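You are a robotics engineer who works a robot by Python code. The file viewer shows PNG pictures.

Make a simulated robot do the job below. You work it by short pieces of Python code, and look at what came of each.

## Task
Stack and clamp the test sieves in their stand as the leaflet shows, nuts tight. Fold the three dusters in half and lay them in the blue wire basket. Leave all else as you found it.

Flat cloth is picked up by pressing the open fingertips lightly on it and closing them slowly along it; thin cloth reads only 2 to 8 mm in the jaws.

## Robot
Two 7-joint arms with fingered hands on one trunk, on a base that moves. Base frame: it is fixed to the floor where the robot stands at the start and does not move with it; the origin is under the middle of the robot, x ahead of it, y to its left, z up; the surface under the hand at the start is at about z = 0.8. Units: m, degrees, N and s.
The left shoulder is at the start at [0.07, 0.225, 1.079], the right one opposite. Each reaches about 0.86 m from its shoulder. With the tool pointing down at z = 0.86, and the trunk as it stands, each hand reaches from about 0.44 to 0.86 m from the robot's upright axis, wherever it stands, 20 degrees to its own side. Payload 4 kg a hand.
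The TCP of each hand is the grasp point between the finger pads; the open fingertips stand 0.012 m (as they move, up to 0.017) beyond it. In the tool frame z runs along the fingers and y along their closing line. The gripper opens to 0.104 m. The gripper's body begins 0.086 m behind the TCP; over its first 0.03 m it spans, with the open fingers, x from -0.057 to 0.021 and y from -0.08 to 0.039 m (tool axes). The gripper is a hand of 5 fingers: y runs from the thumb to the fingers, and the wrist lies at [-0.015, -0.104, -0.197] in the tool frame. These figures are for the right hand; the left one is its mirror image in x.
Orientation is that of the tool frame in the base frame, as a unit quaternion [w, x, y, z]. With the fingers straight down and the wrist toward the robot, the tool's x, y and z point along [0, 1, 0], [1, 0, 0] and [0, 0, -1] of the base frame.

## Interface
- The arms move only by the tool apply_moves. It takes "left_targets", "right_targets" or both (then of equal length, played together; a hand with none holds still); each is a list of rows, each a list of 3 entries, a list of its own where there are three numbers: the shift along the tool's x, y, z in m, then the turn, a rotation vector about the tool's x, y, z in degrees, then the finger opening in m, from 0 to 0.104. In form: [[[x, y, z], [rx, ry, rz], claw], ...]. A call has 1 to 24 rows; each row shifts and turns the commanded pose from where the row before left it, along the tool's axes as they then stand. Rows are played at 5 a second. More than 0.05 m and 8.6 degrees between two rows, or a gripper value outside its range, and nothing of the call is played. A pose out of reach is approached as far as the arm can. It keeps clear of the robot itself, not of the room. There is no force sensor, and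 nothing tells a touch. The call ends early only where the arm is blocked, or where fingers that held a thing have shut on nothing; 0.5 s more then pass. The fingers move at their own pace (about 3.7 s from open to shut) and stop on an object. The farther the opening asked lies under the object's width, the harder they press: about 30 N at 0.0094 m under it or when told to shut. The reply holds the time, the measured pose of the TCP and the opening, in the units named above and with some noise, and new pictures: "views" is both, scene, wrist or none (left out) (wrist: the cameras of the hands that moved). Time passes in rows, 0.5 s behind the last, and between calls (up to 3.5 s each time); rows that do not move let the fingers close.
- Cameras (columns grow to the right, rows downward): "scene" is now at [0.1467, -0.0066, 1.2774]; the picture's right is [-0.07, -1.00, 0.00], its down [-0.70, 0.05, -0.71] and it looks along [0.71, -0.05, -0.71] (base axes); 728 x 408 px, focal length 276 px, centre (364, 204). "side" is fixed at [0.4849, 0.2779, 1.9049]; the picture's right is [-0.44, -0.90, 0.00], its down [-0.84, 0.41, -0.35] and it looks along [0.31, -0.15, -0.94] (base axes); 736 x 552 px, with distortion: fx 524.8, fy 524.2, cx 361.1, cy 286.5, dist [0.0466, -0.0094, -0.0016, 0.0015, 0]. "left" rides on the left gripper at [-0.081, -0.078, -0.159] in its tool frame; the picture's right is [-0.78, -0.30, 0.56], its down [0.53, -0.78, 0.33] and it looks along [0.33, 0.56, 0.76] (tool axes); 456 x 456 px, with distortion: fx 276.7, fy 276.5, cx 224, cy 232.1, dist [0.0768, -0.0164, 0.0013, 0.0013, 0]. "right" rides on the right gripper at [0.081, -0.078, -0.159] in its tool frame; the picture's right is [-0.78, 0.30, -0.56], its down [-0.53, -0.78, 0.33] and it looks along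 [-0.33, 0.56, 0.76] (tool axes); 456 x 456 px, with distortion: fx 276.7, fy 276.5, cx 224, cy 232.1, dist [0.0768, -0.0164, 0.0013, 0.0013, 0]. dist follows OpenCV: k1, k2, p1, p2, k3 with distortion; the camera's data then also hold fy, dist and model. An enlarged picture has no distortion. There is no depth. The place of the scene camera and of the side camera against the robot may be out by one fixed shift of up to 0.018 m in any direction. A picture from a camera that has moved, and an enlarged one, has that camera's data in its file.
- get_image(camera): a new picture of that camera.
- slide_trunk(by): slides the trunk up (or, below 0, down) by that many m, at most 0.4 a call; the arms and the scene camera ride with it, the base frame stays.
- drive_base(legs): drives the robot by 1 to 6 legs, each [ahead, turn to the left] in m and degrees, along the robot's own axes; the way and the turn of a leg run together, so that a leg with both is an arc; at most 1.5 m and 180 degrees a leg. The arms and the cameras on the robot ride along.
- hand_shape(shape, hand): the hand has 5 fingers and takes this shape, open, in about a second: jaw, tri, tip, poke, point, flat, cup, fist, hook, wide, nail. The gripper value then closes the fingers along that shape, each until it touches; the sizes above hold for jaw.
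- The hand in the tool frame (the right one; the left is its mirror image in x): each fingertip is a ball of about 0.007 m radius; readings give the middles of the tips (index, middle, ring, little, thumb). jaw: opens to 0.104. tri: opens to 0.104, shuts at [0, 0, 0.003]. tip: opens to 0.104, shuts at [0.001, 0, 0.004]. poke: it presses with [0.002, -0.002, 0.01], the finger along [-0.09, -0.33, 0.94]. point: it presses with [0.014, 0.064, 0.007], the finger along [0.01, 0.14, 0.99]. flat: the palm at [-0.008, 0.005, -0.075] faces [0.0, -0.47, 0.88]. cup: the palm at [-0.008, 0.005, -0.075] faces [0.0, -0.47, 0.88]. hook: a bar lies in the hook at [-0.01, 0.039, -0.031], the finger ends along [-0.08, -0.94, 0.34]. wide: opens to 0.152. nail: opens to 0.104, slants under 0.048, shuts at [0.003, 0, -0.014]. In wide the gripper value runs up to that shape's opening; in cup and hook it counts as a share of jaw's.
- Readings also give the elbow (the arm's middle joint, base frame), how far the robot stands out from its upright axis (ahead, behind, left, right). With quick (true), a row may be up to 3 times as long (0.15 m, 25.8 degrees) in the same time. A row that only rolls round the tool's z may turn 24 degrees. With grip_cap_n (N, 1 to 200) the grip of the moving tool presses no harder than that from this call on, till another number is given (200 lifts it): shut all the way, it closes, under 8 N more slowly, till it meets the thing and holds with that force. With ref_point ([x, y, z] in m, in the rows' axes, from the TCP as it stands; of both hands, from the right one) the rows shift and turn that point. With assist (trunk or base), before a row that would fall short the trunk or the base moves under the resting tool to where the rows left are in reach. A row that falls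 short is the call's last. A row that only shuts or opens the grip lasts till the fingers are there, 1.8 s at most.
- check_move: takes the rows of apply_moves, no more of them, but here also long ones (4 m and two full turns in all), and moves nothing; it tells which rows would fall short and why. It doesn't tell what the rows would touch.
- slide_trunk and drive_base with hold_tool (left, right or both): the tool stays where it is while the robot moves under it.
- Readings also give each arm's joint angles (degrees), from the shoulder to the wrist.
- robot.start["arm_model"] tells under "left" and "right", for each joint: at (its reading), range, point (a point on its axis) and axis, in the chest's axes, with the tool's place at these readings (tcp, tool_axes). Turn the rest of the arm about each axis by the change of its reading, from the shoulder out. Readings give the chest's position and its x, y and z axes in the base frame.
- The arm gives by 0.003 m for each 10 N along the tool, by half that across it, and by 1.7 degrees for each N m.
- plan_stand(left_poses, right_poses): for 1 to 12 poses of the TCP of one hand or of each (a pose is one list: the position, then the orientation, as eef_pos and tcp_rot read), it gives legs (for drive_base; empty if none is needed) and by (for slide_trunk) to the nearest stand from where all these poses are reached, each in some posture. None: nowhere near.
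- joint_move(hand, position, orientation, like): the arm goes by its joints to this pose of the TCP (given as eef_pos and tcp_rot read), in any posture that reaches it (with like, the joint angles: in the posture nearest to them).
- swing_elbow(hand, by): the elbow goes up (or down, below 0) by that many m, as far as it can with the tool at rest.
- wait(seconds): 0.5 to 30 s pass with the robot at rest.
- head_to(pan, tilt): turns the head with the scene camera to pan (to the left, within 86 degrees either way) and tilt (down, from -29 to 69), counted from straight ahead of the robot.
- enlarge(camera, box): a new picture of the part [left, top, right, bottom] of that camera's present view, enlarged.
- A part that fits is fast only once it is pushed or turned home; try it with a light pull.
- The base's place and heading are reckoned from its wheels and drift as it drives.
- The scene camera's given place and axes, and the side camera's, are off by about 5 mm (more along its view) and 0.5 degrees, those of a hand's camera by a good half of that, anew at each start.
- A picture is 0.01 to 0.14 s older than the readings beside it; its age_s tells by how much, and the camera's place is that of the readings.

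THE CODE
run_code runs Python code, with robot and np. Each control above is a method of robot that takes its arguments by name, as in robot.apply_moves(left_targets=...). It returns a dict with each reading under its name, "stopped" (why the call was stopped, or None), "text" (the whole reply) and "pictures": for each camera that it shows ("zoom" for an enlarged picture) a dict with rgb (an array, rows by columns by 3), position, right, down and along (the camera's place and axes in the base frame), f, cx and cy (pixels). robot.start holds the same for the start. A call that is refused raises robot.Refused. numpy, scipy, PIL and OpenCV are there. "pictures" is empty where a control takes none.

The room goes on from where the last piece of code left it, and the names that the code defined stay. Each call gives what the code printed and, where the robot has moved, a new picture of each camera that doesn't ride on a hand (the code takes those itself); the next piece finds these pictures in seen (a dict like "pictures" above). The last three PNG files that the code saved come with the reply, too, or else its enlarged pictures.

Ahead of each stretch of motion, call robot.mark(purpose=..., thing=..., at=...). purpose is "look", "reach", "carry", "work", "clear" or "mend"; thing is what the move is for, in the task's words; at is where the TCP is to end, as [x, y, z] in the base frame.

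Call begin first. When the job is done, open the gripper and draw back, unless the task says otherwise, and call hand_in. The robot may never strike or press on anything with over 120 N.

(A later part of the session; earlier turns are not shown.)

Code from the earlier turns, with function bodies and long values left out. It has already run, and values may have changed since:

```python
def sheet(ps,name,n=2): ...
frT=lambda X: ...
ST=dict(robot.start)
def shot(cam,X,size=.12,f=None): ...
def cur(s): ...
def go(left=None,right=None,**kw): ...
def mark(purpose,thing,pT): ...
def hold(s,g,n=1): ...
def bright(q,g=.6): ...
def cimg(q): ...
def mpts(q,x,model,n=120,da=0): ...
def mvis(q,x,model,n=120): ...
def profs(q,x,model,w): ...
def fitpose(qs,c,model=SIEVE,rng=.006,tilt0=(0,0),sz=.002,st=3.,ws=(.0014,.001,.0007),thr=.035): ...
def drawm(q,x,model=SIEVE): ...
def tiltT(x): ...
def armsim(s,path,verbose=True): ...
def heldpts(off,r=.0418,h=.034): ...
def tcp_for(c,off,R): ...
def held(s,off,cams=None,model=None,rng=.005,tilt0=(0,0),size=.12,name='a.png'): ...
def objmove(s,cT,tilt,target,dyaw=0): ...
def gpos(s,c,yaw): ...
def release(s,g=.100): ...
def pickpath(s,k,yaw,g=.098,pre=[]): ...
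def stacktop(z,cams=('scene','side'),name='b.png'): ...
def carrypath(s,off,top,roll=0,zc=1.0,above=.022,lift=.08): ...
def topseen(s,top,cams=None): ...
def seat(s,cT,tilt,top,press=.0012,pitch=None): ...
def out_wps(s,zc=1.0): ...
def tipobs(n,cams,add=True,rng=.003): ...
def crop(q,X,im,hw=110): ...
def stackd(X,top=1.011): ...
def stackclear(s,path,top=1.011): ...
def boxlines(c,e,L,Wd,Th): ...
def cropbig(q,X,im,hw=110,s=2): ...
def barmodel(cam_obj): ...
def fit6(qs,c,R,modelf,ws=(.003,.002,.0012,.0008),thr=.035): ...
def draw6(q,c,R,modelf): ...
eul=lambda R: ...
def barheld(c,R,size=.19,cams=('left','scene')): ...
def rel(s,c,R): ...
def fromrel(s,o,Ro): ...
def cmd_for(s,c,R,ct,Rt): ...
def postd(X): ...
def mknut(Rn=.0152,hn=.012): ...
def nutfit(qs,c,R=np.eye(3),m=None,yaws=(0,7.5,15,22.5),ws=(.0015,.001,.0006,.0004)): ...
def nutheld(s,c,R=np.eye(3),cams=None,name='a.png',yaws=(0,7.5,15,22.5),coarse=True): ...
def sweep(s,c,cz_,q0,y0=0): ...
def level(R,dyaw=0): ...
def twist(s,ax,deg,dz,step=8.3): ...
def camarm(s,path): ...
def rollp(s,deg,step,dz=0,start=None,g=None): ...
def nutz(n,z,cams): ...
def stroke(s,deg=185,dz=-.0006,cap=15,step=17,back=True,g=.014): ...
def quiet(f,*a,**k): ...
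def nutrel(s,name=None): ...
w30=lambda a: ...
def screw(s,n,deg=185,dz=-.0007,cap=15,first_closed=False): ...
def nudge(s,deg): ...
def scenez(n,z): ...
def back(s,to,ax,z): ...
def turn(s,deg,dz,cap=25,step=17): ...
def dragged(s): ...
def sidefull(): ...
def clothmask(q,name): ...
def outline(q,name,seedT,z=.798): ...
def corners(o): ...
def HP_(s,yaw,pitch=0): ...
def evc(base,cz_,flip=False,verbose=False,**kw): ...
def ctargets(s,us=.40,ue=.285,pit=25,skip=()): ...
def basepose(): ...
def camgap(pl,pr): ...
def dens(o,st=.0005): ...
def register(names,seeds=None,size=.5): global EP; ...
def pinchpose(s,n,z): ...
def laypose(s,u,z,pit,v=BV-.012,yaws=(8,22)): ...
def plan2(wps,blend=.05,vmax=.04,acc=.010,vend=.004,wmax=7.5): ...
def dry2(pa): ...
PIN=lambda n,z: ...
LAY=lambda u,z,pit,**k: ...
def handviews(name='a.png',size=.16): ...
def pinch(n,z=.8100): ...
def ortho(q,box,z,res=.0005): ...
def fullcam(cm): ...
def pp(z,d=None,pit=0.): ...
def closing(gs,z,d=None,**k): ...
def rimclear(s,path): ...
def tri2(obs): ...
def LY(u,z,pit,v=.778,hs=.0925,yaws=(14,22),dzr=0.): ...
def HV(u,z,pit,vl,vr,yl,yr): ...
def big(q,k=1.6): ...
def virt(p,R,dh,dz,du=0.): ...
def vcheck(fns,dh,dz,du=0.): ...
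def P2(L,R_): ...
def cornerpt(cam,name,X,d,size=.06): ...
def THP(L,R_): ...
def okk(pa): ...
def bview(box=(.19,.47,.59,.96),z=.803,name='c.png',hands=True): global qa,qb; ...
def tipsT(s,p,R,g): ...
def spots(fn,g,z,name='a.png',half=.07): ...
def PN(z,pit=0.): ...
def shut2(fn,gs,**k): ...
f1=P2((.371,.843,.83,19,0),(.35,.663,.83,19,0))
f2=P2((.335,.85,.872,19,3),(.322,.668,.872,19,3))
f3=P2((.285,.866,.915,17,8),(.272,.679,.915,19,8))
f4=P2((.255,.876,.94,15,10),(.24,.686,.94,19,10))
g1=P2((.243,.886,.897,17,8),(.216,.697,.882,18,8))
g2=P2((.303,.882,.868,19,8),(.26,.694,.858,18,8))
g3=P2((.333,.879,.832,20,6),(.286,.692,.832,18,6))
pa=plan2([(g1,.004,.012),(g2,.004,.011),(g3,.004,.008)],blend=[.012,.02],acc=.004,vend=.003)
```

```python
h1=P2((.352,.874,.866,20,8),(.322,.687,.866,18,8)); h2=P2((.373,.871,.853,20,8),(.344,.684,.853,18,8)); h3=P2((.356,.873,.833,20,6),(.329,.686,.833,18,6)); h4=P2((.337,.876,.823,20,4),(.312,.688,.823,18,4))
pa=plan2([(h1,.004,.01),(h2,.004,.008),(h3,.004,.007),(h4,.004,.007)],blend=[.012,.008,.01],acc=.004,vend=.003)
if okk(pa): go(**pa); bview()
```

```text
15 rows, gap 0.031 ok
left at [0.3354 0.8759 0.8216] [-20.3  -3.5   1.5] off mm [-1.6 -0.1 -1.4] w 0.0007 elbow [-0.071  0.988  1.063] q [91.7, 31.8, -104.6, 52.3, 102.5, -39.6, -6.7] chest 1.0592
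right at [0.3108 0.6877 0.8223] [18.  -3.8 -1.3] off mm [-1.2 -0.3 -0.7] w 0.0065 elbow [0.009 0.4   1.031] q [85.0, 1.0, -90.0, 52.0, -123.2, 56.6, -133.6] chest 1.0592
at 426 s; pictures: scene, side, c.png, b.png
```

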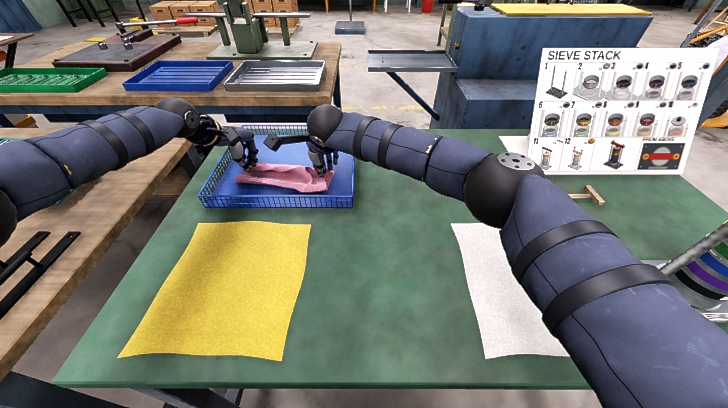

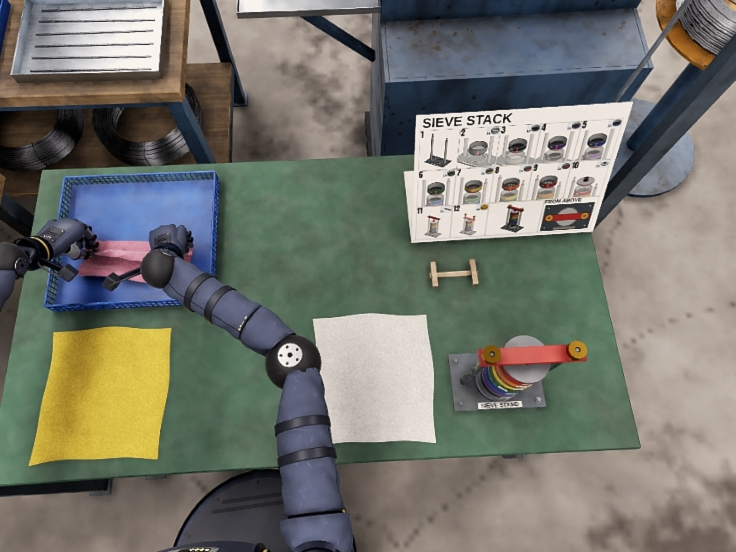

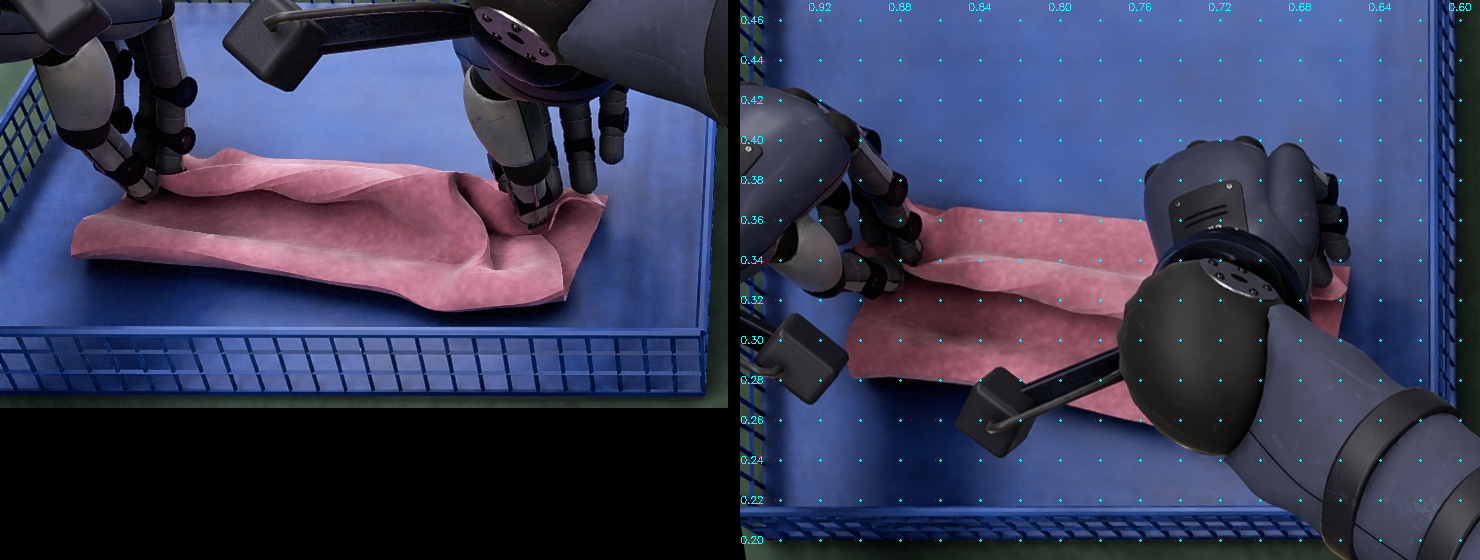

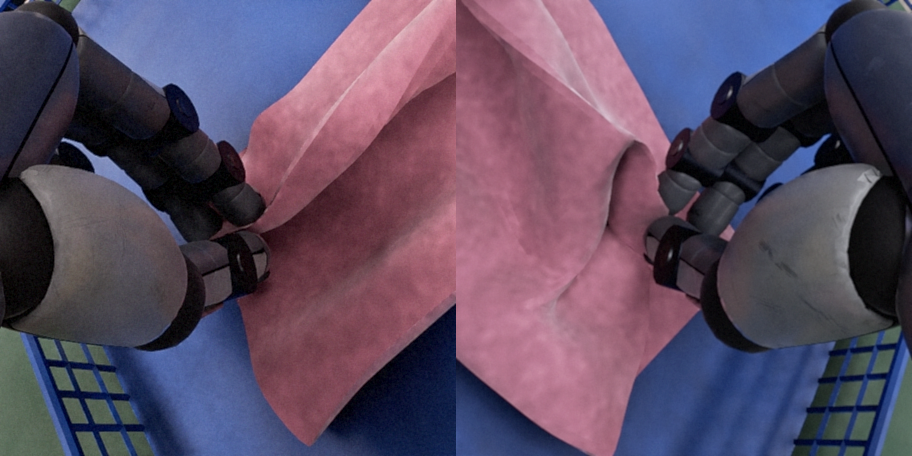

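```python
k1=P2((.372,.871,.825,20,8),(.345,.683,.825,18,8))
pa=plan2([(k1,.004,.007)],acc=.004,vend=.003)
if okk(pa): go(**pa); bview()
```

```text
6 rows, gap 0.031 ok
left at [0.3705 0.8703 0.8234] [-20.4  -7.3   2.8] off mm [-1.5 -0.7 -1.6] w 0.0007 elbow [-0.054  0.959  1.048] q [88.5, 25.9, -100.1, 41.1, 104.5, -37.9, -14.2] chest 1.0592
right at [0.3429 0.6839 0.8242] [18.  -7.5 -2.6] off mm [-2.1  0.9 -0.8] w 0.0034 elbow [0.006 0.415 1.029] q [84.8, -1.7, -90.4, 44.0, -124.2, 51.3, -137.1] chest 1.0592
at 429 s; pictures: scene, side, c.png, b.png
```

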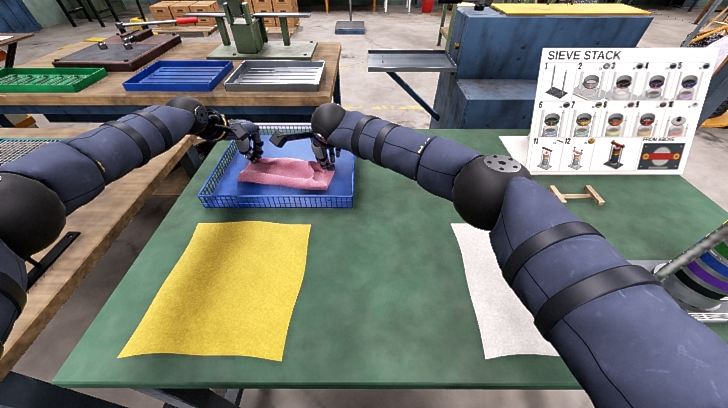

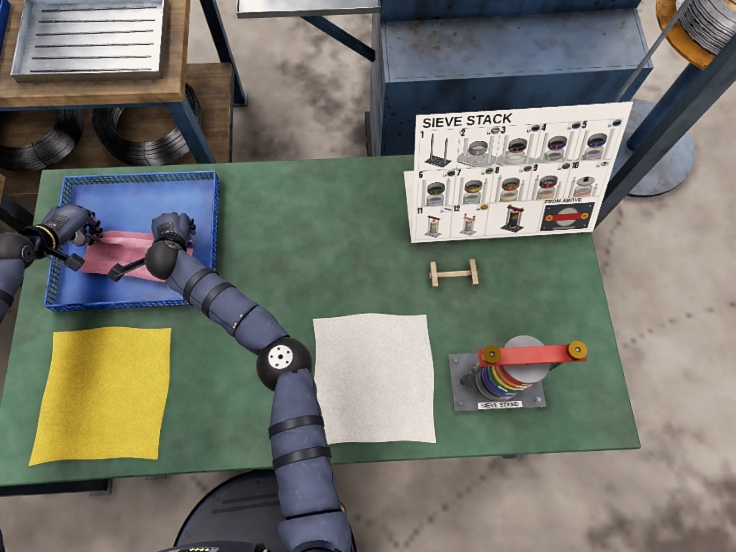

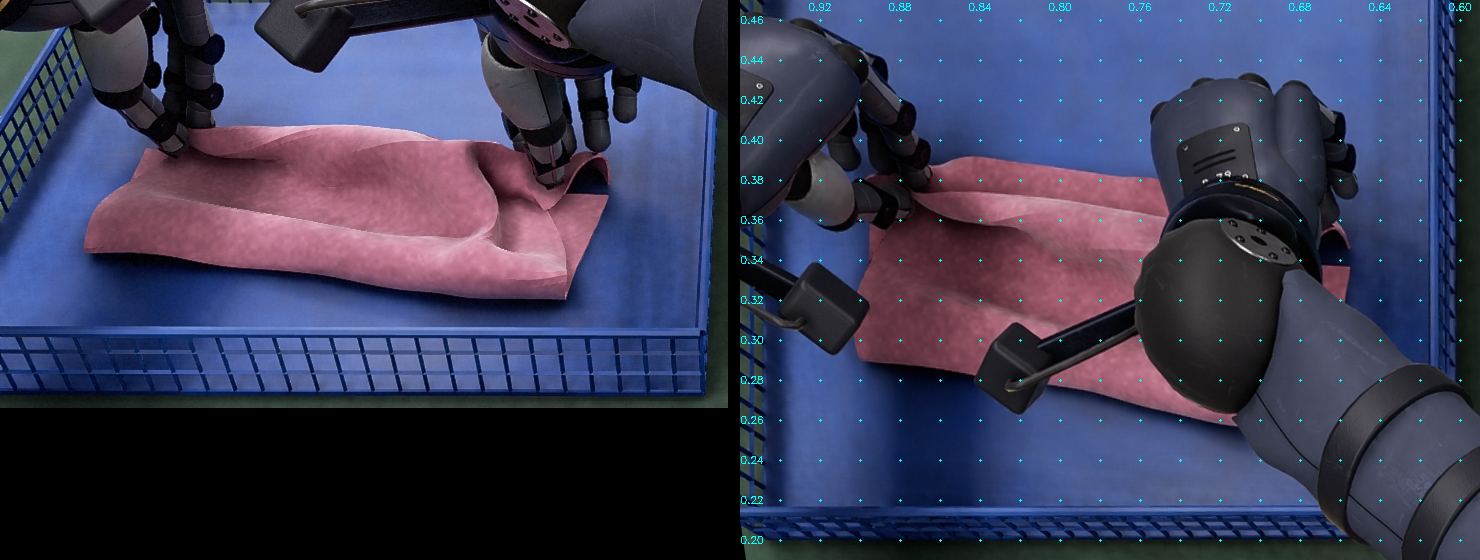

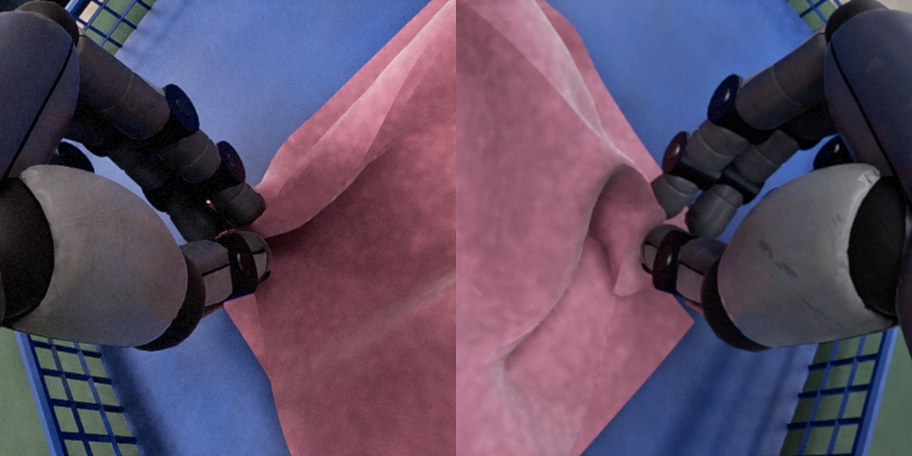

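```python
k2=P2((.373,.871,.828,20,8),(.347,.682,.828,18,8))
go(**{s:[(*k1(s),.016),(*k2(s),.028)] for s in('left','right')})
k3=P2((.372,.872,.862,20,10),(.347,.682,.862,18,10)); k4=P2((.335,.875,.875,18,12),(.305,.675,.875,18,12))
pa=plan2([(k3,.045,.012),(k4,.05,.012)],blend=.015,acc=.005,vend=.003)
if okk(pa): go(**pa); bview()
```

```text
left at [0.3718 0.8706 0.8267] [-20.4  -7.3   2.8] off mm [-1.2 -0.4 -1.3] w 0.0265 elbow [-0.054  0.958  1.049] q [88.6, 25.6, -99.8, 40.5, 104.6, -38.4, -14.7] chest 1.0592
right at [0.3451 0.6828 0.8275] [18.1 -7.4 -2.5] off mm [-1.9  0.8 -0.5] w 0.0281 elbow [0.006 0.415 1.031] q [85.0, -1.8, -90.1, 43.3, -123.6, 51.2, -137.9] chest 1.0592
8 rows, gap 0.032 ok
left at [0.3339 0.8737 0.8735] [-18.7 -11.1   3.7] off mm [-1.1 -1.3 -1.5] w 0.0484 elbow [-0.091  1.014  1.095] q [98.7, 37.2, -109.2, 64.7, 93.1, -32.8, 7.3] chest 1.0597
right at [0.3036 0.6755 0.8744] [ 18.2 -11.3  -3.8] off mm [-1.4  0.5 -0.6] w 0.049 elbow [0.012 0.362 1.057] q [89.7, 7.5, -91.7, 66.6, -130.6, 59.1, -123.7] chest 1.0597
at 432 s; pictures: scene, side, c.png, b.png
```

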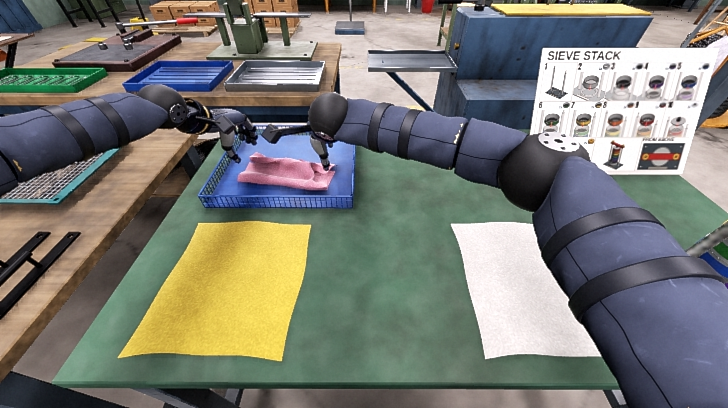

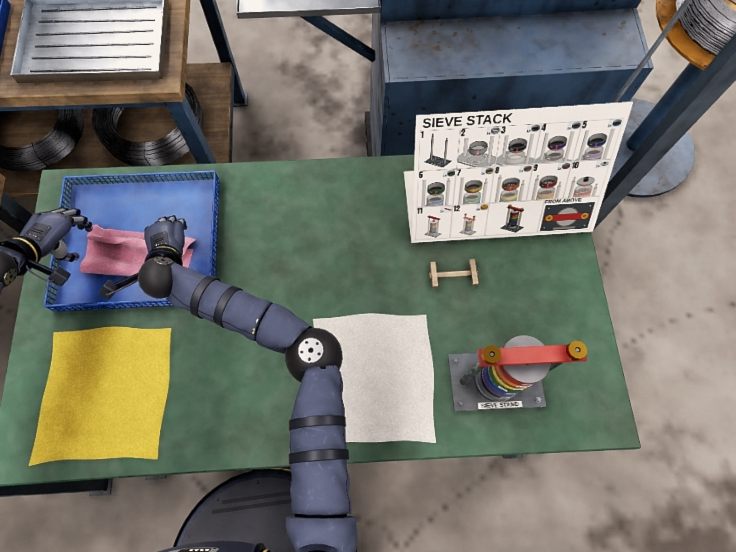

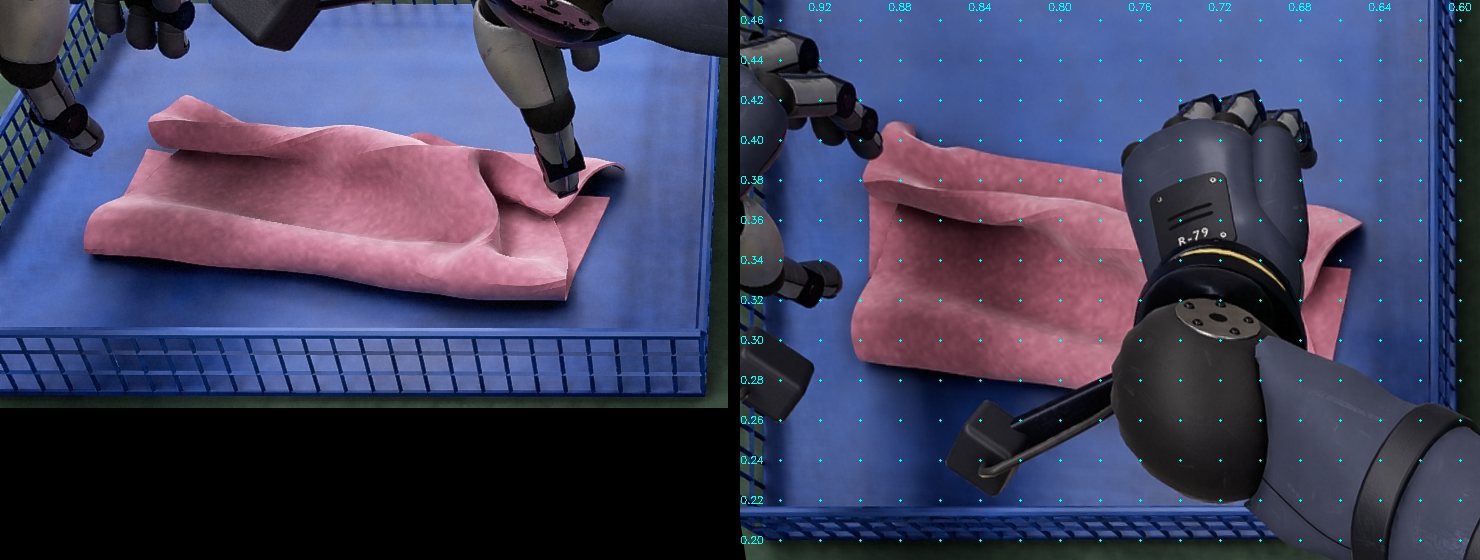

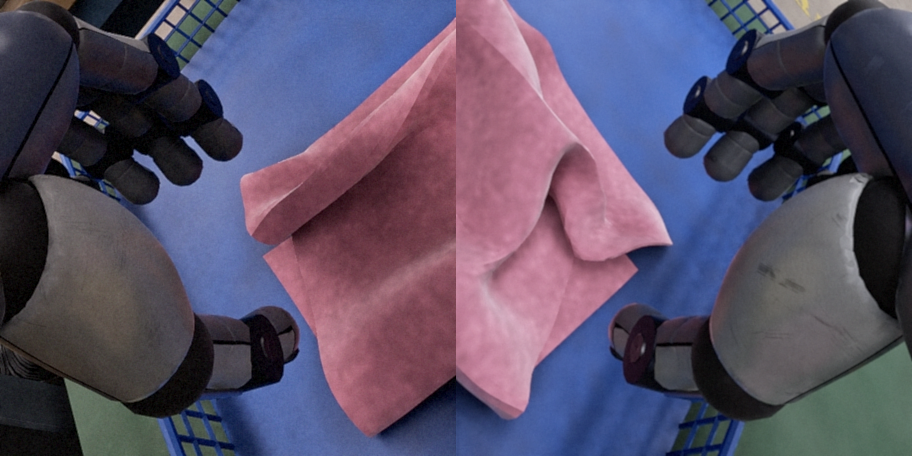

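```python
zl,zr=.8158,.8153
s0=THP((.343,.864,.845,16,10),(.306,.70,.845,20,9)); s1=THP((.347,.864,.825,16,9),(.311,.70,.825,20,8)); s2=THP((.347,.864,zl,16,9),(.311,.70,zr,20,8)); s3=THP((.310,.868,zl,16,8),(.281,.70,zr,20,7))
pa=plan2([(s0,.05,.012),(s1,.05,.008),(s2,.05,.004),(s3,.05,.006)],blend=[.01,.004,.001],acc=.005,vend=.003)
if okk(pa): mark('work','pink duster',s3('left')[0]); go(**pa); bview()
```

```text
17 rows, gap -0.005 ok
at 432 s; pictures: scene, side
```

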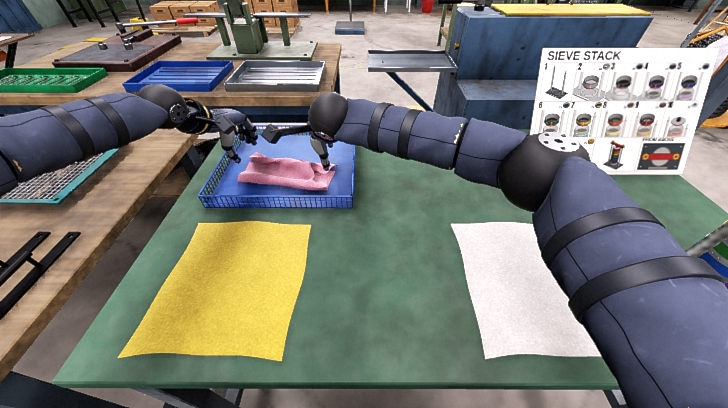

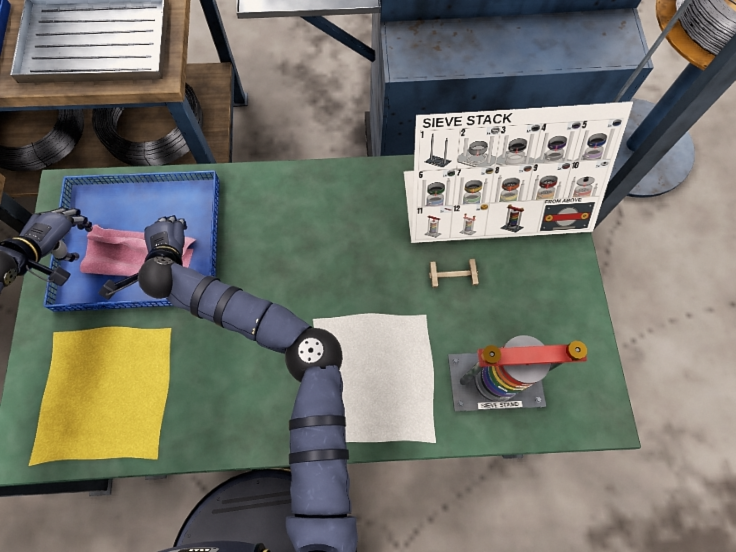

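```python
TH=np.array([0,-.050,.0028]); G=.085
s0=THP((.340,.868,.85,23,14),(.304,.698,.85,23,13)); s1=THP((.347,.868,.826,27,14),(.311,.698,.826,25,13)); s2=THP((.347,.868,zl,27,14),(.311,.698,zr,25,13)); s3=THP((.310,.872,zl,27,13),(.281,.698,zr,25,12))
pa=plan2([(s0,G,.008),(s1,G,.007),(s2,G,.004),(s3,G,.006)],blend=[.01,.004,.001],acc=.005,vend=.003)
if okk(pa): mark('work','pink duster',s3('left')[0]); go(**pa); print(ST['left_fingertips'],ST['right_fingertips']); bview()
```

```text
21 rows, gap 0.0 ok
at 432 s; pictures: scene, side
```

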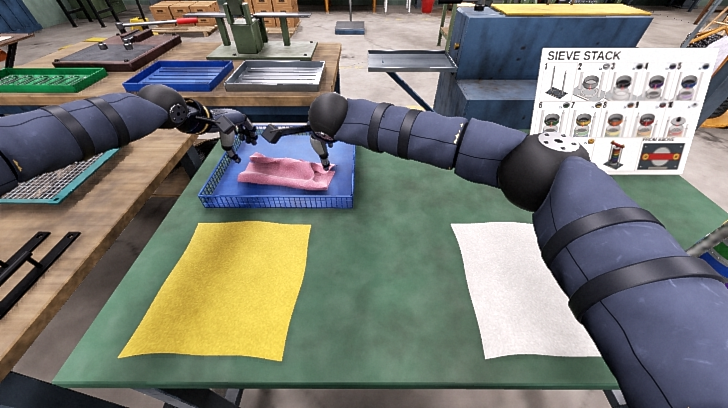

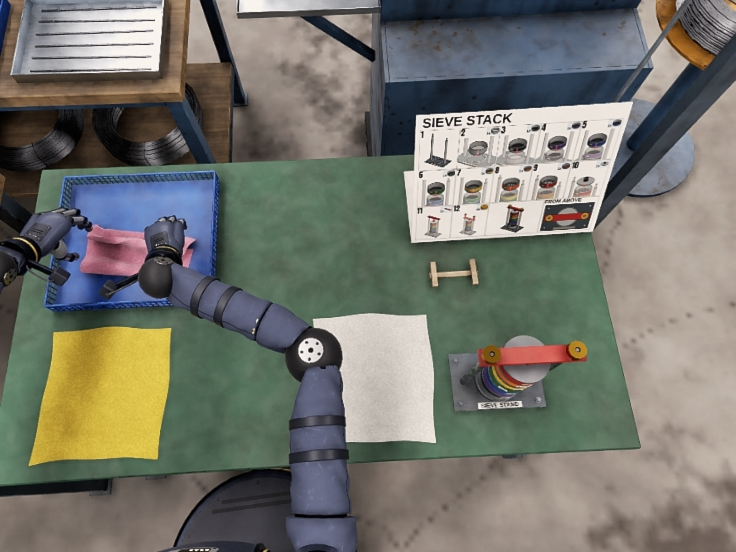

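```python
s0=THP((.340,.874,.85,28,12),(.304,.694,.85,24,13)); s1=THP((.347,.873,.826,33,13),(.311,.695,.826,26,14)); s2=THP((.347,.873,zl,33,13),(.311,.695,zr,26,14)); s3=THP((.310,.877,zl,32,12),(.281,.695,zr,26,13))
pa=plan2([(s0,G,.008),(s1,G,.007),(s2,G,.004),(s3,G,.006)],blend=[.01,.004,.001],acc=.005,vend=.003)
if okk(pa): mark('work','pink duster',s3('left')[0]); go(**pa); print(ST['left_fingertips'],ST['right_fingertips']); bview()
```

```text
21 rows, gap 0.015 ok
left at [0.35   0.8503 0.8257] [-32.6  -9.9   6.7] off mm [-0.9 -0.2 -1.7] w 0.0826 elbow [-0.07   0.987  1.047] q [87.9, 31.4, -98.4, 52.3, 105.5, -34.9, -23.9] chest 1.0608
right at [0.3222 0.7175 0.8273] [ 26.5 -11.6  -5.8] off mm [-1.9  0.6 -0.8] w 0.083 elbow [0.007 0.411 1.032] q [85.1, -1.0, -93.5, 51.6, -128.6, 47.9, -134.9] chest 1.0608
[[-0.0067, 0.0488, 0.0039], [0.0114, 0.0493, 0.0047], [0.0289, 0.0494, -0.0004], [0.0424, 0.0473, -0.0142], [0.0, -0.0498, 0.0024]] [[0.0056, 0.049, 0.0032], [-0.012, 0.0492, 0.0041], [-0.0282, 0.0493, -0.0003], [-0.0427, 0.0492, -0.0148], [0.0006, -0.0507, 0.0032]]
at 437 s; pictures: scene, side, c.png, b.png
```

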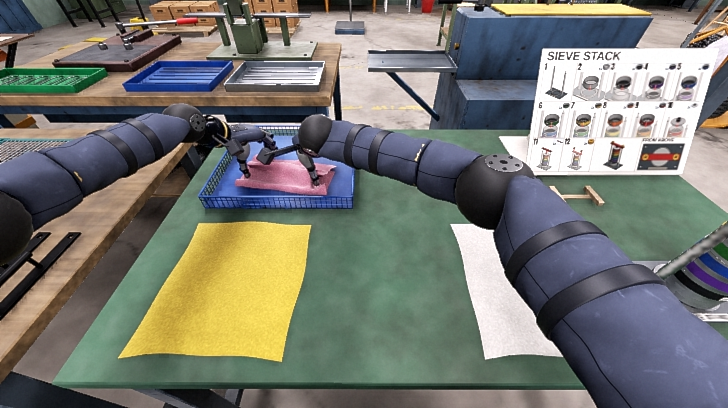

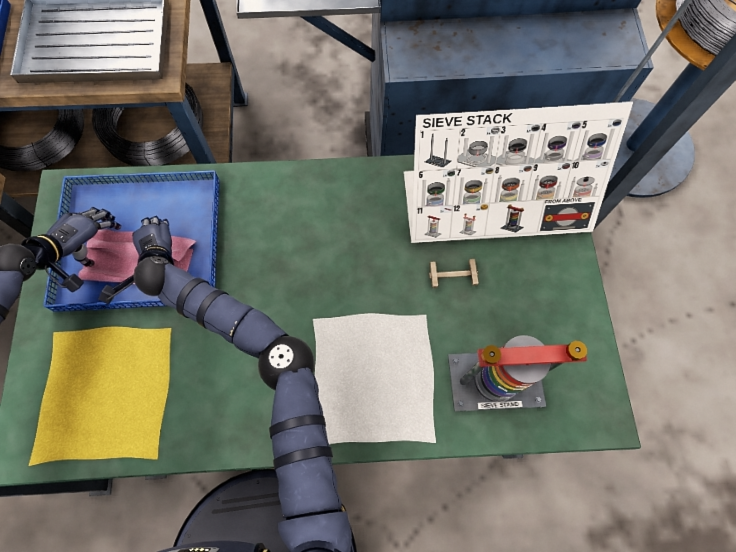

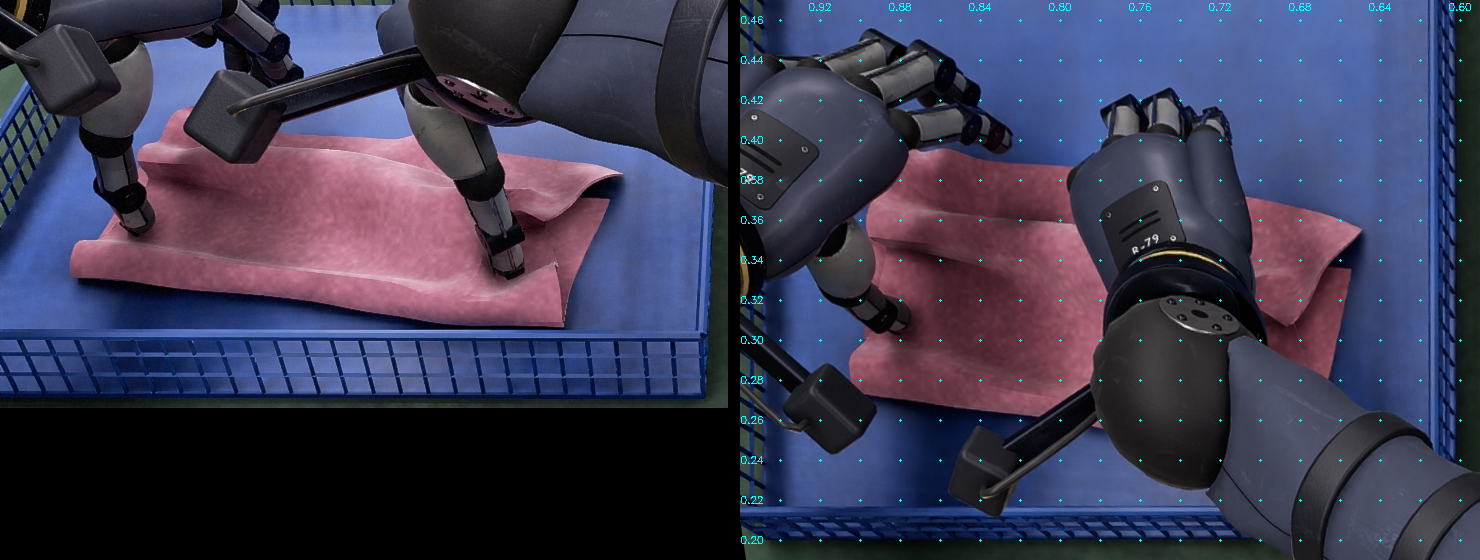

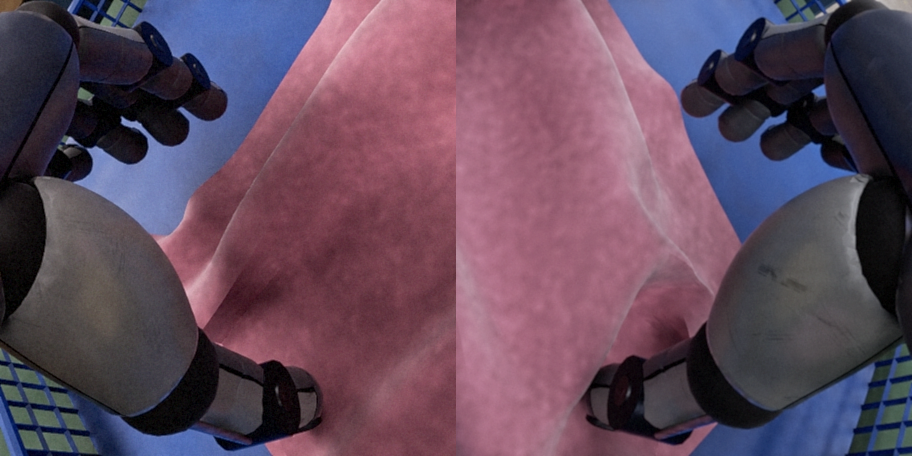

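```python
s4=THP((.268,.879,zl+.0003,31,10),(.251,.695,zr,26,9))
pa=plan2([(s4,G,.006)],acc=.005,vend=.003)
if okk(pa): go(**pa); bview()
```

```text
8 rows, gap 0.015 ok
left at [0.3086 0.8526 0.8243] [-31.7  -8.5   5.1] off mm [-1.1 -0.7 -2. ] w 0.0841 elbow [-0.093  1.021  1.065] q [91.8, 38.6, -104.4, 66.4, 100.7, -32.8, -12.6] chest 1.061
right at [0.2932 0.7176 0.8248] [26.2 -8.2 -4. ] off mm [-1.7  0.7 -0.3] w 0.083 elbow [0.009 0.398 1.034] q [85.4, 1.4, -92.9, 58.3, -127.0, 52.5, -132.8] chest 1.061
at 439 s; pictures: scene, side, c.png, b.png
```

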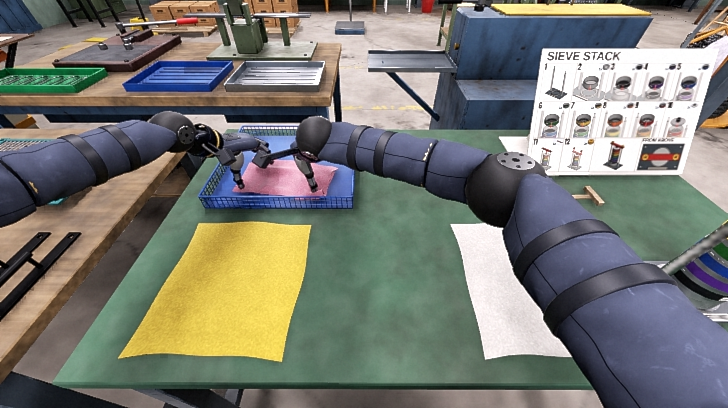

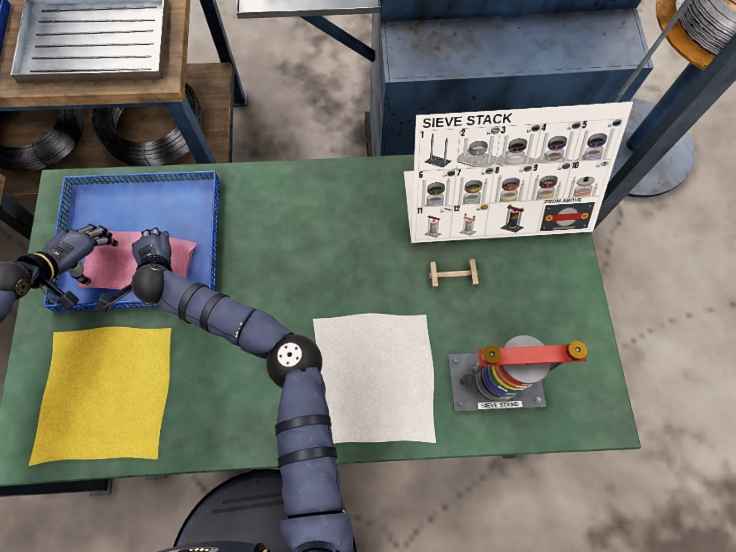

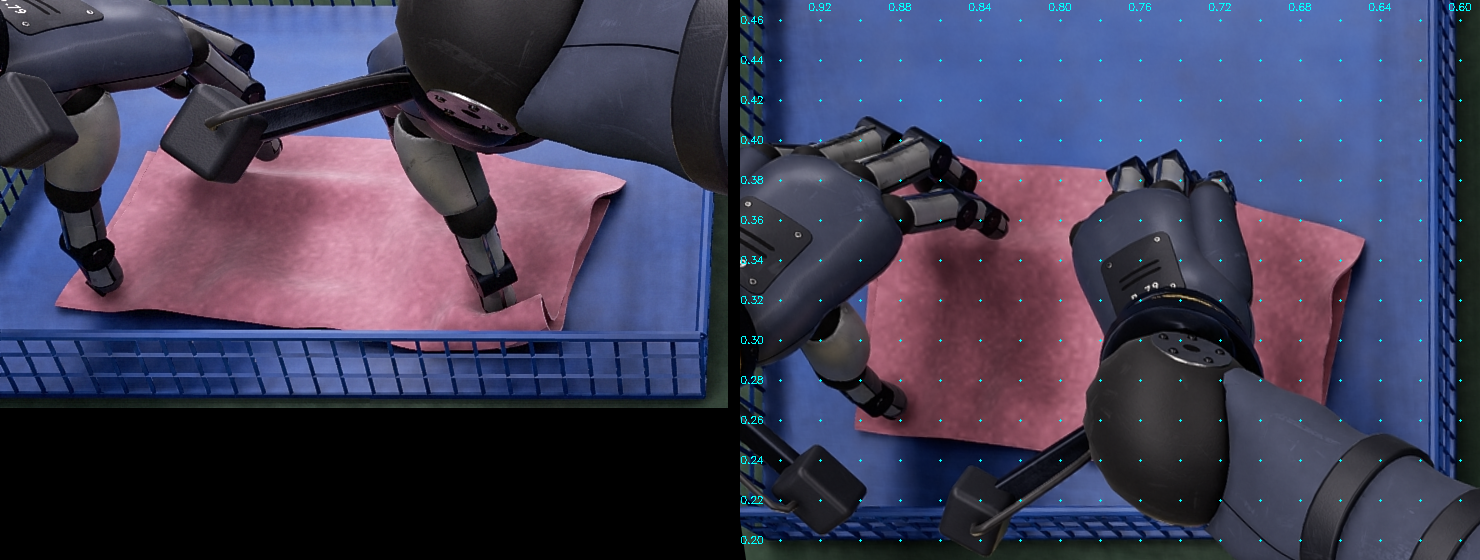

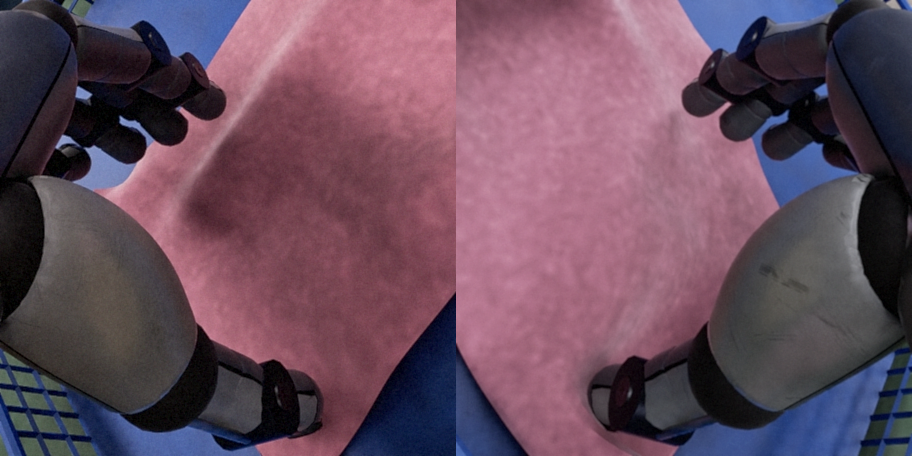

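```python
ql=shot('left',frT([.37,.87,.806]),size=.16); qa=shot('scene',frT([.37,.88,.806]),size=.06); qr=shot('right',frT([.37,.86,.806]),size=.16)
ims=[ortho(q,(.32,.44,.80,.92),.805,res=.00025) for q in(ql,qa,qr) if q is not None]
sheet(ims,'a.png',3)
```

```text
at 439 s; pictures: a.png
```

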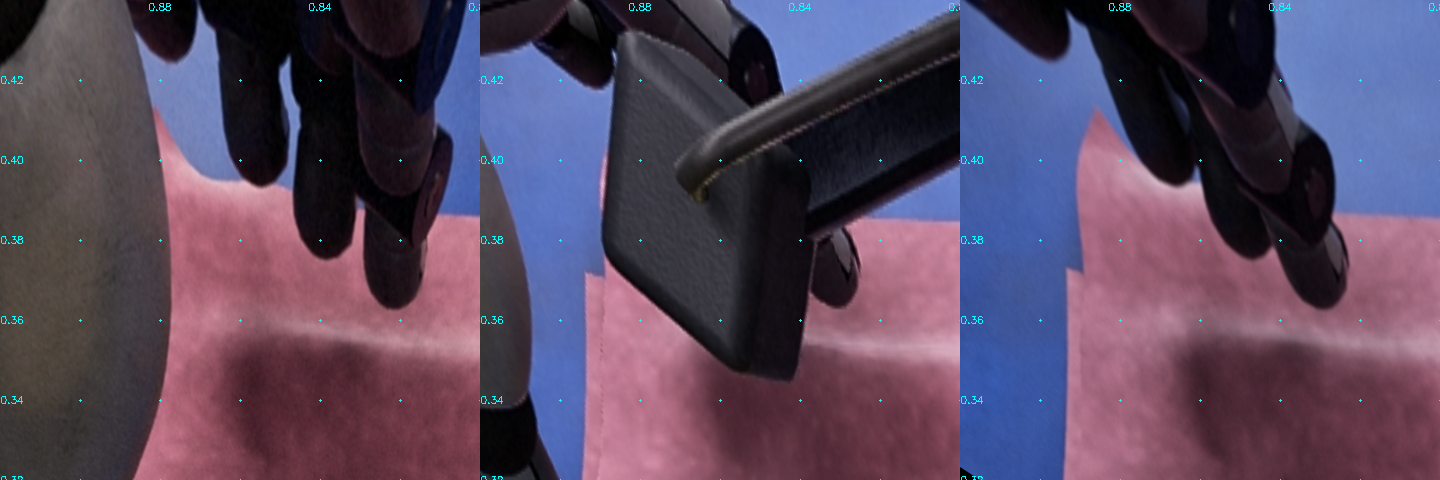

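```python
Rr=(.251,.695,zr,26,9)
u0=THP((.272,.879,.826,31,10),Rr); u1=THP((.303,.876,.826,31,12),Rr); u2=THP((.305,.876,zl,31,12),Rr); u3=THP((.271,.880,zl,31,10),Rr)
pa=plan2([(u0,G,.006),(u1,G,.01),(u2,G,.004),(u3,G,.006)],blend=[.006,.006,.001],acc=.005,vend=.003)
if okk(pa):
    go(left=pa['left']); bview(hands=False)
    ql=shot('left',frT([.37,.87,.806]),size=.16); qr=shot('right',frT([.37,.86,.806]),size=.16)
    sheet([ortho(q,(.32,.44,.80,.92),.805,res=.00025) for q in(ql,qr) if q is not None],'a.png',3)
```

```text
14 rows, gap 0.016 ok
left at [0.3114 0.8539 0.8253] [-31.6  -8.8   5.2] off mm [-1.3 -0.4 -0.7] w 0.0841 elbow [-0.093  1.02   1.06 ] q [90.6, 38.6, -102.1, 65.7, 99.4, -33.5, -12.7] chest 1.061
at 442 s; pictures: scene, side, c.png, a.png
```

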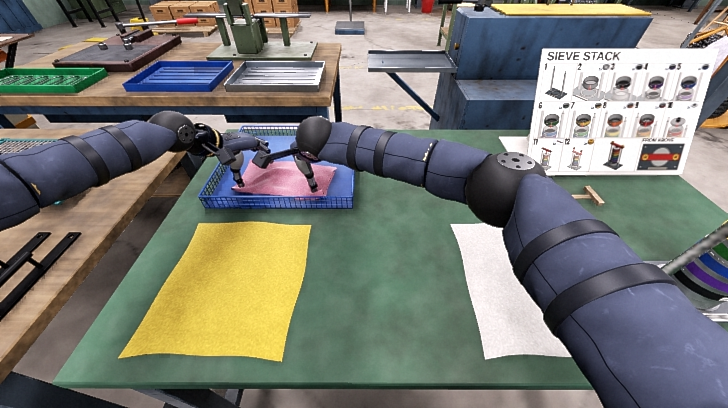

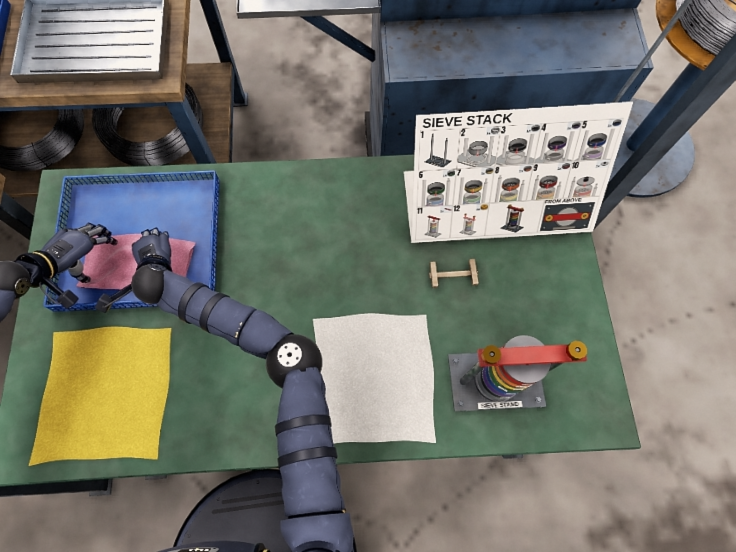

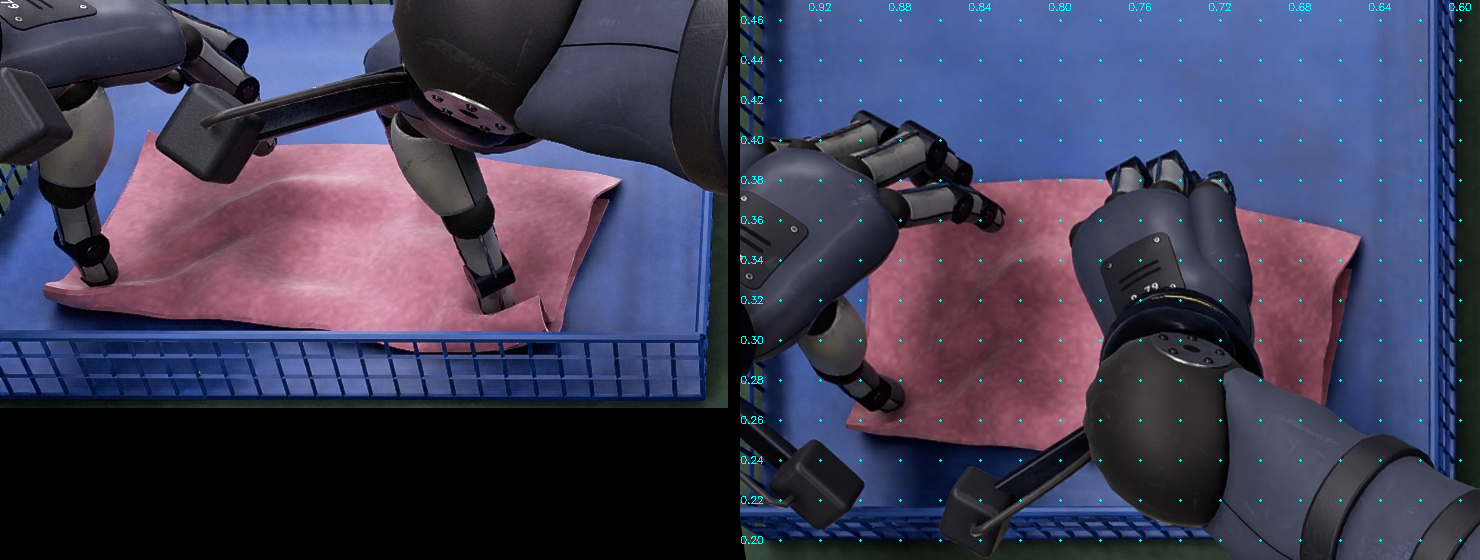

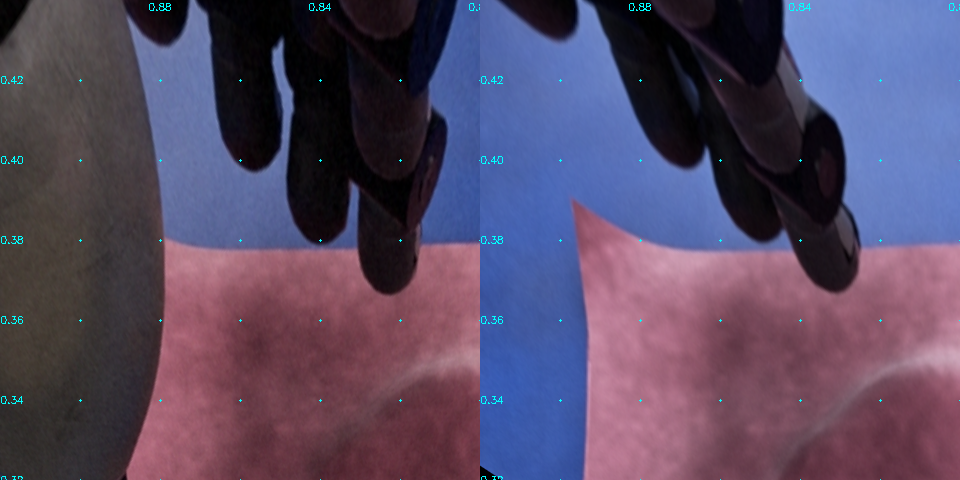

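```python
YL=(.031,.917); YR=(.027,.717)
def YN(z,pit=0.): return P2((*YL,z,12,pit),(*YR,z,14,pit))
cl,cr=cur('left')[0],cur('right')[0]
a0=P2((cl[0],cl[1],.86,30,10),(cr[0],cr[1],.86,25,9)); a1=P2((.19,.90,.895,20,7),(.18,.715,.895,20,7)); a2=P2((.045,.917,.865,12,2),(.04,.717,.865,14,2))
pa=plan2([(a0,.08,.012),(a1,.065,.03),(a2,.05,.03),(YN(.826),.05,.012)],blend=[.02,.06,.025],acc=.007,vend=.003)
print([rimclear(s,pa[s]) for s in pa])
if okk(pa):
    mark('reach','yellow duster',[*YL,.809]); go(**pa); spots(YN(.809),.05,.799); bview(hands=False)
```

```text
[(np.float64(0.018), 4), (np.float64(0.013), 4)]
18 rows, gap 0.014 ok
left at [0.0299 0.9171 0.8255] [-11.9  -0.1  -0.1] off mm [-1.1  0.1 -0.5] w 0.0502 elbow [-0.313  1.14   1.07 ] q [109.4, 82.7, -118.3, 128.2, 63.6, -50.3, 39.1] chest 1.0595
right at [0.0251 0.7173 0.8252] [14.  -0.1  0.1] off mm [-1.9  0.3 -0.8] w 0.0499 elbow [0.011 0.378 1.038] q [86.4, 4.8, -93.7, 109.9, -131.6, 91.0, -84.2] chest 1.0595
at 447 s; pictures: scene, side, a.png, c.png
```

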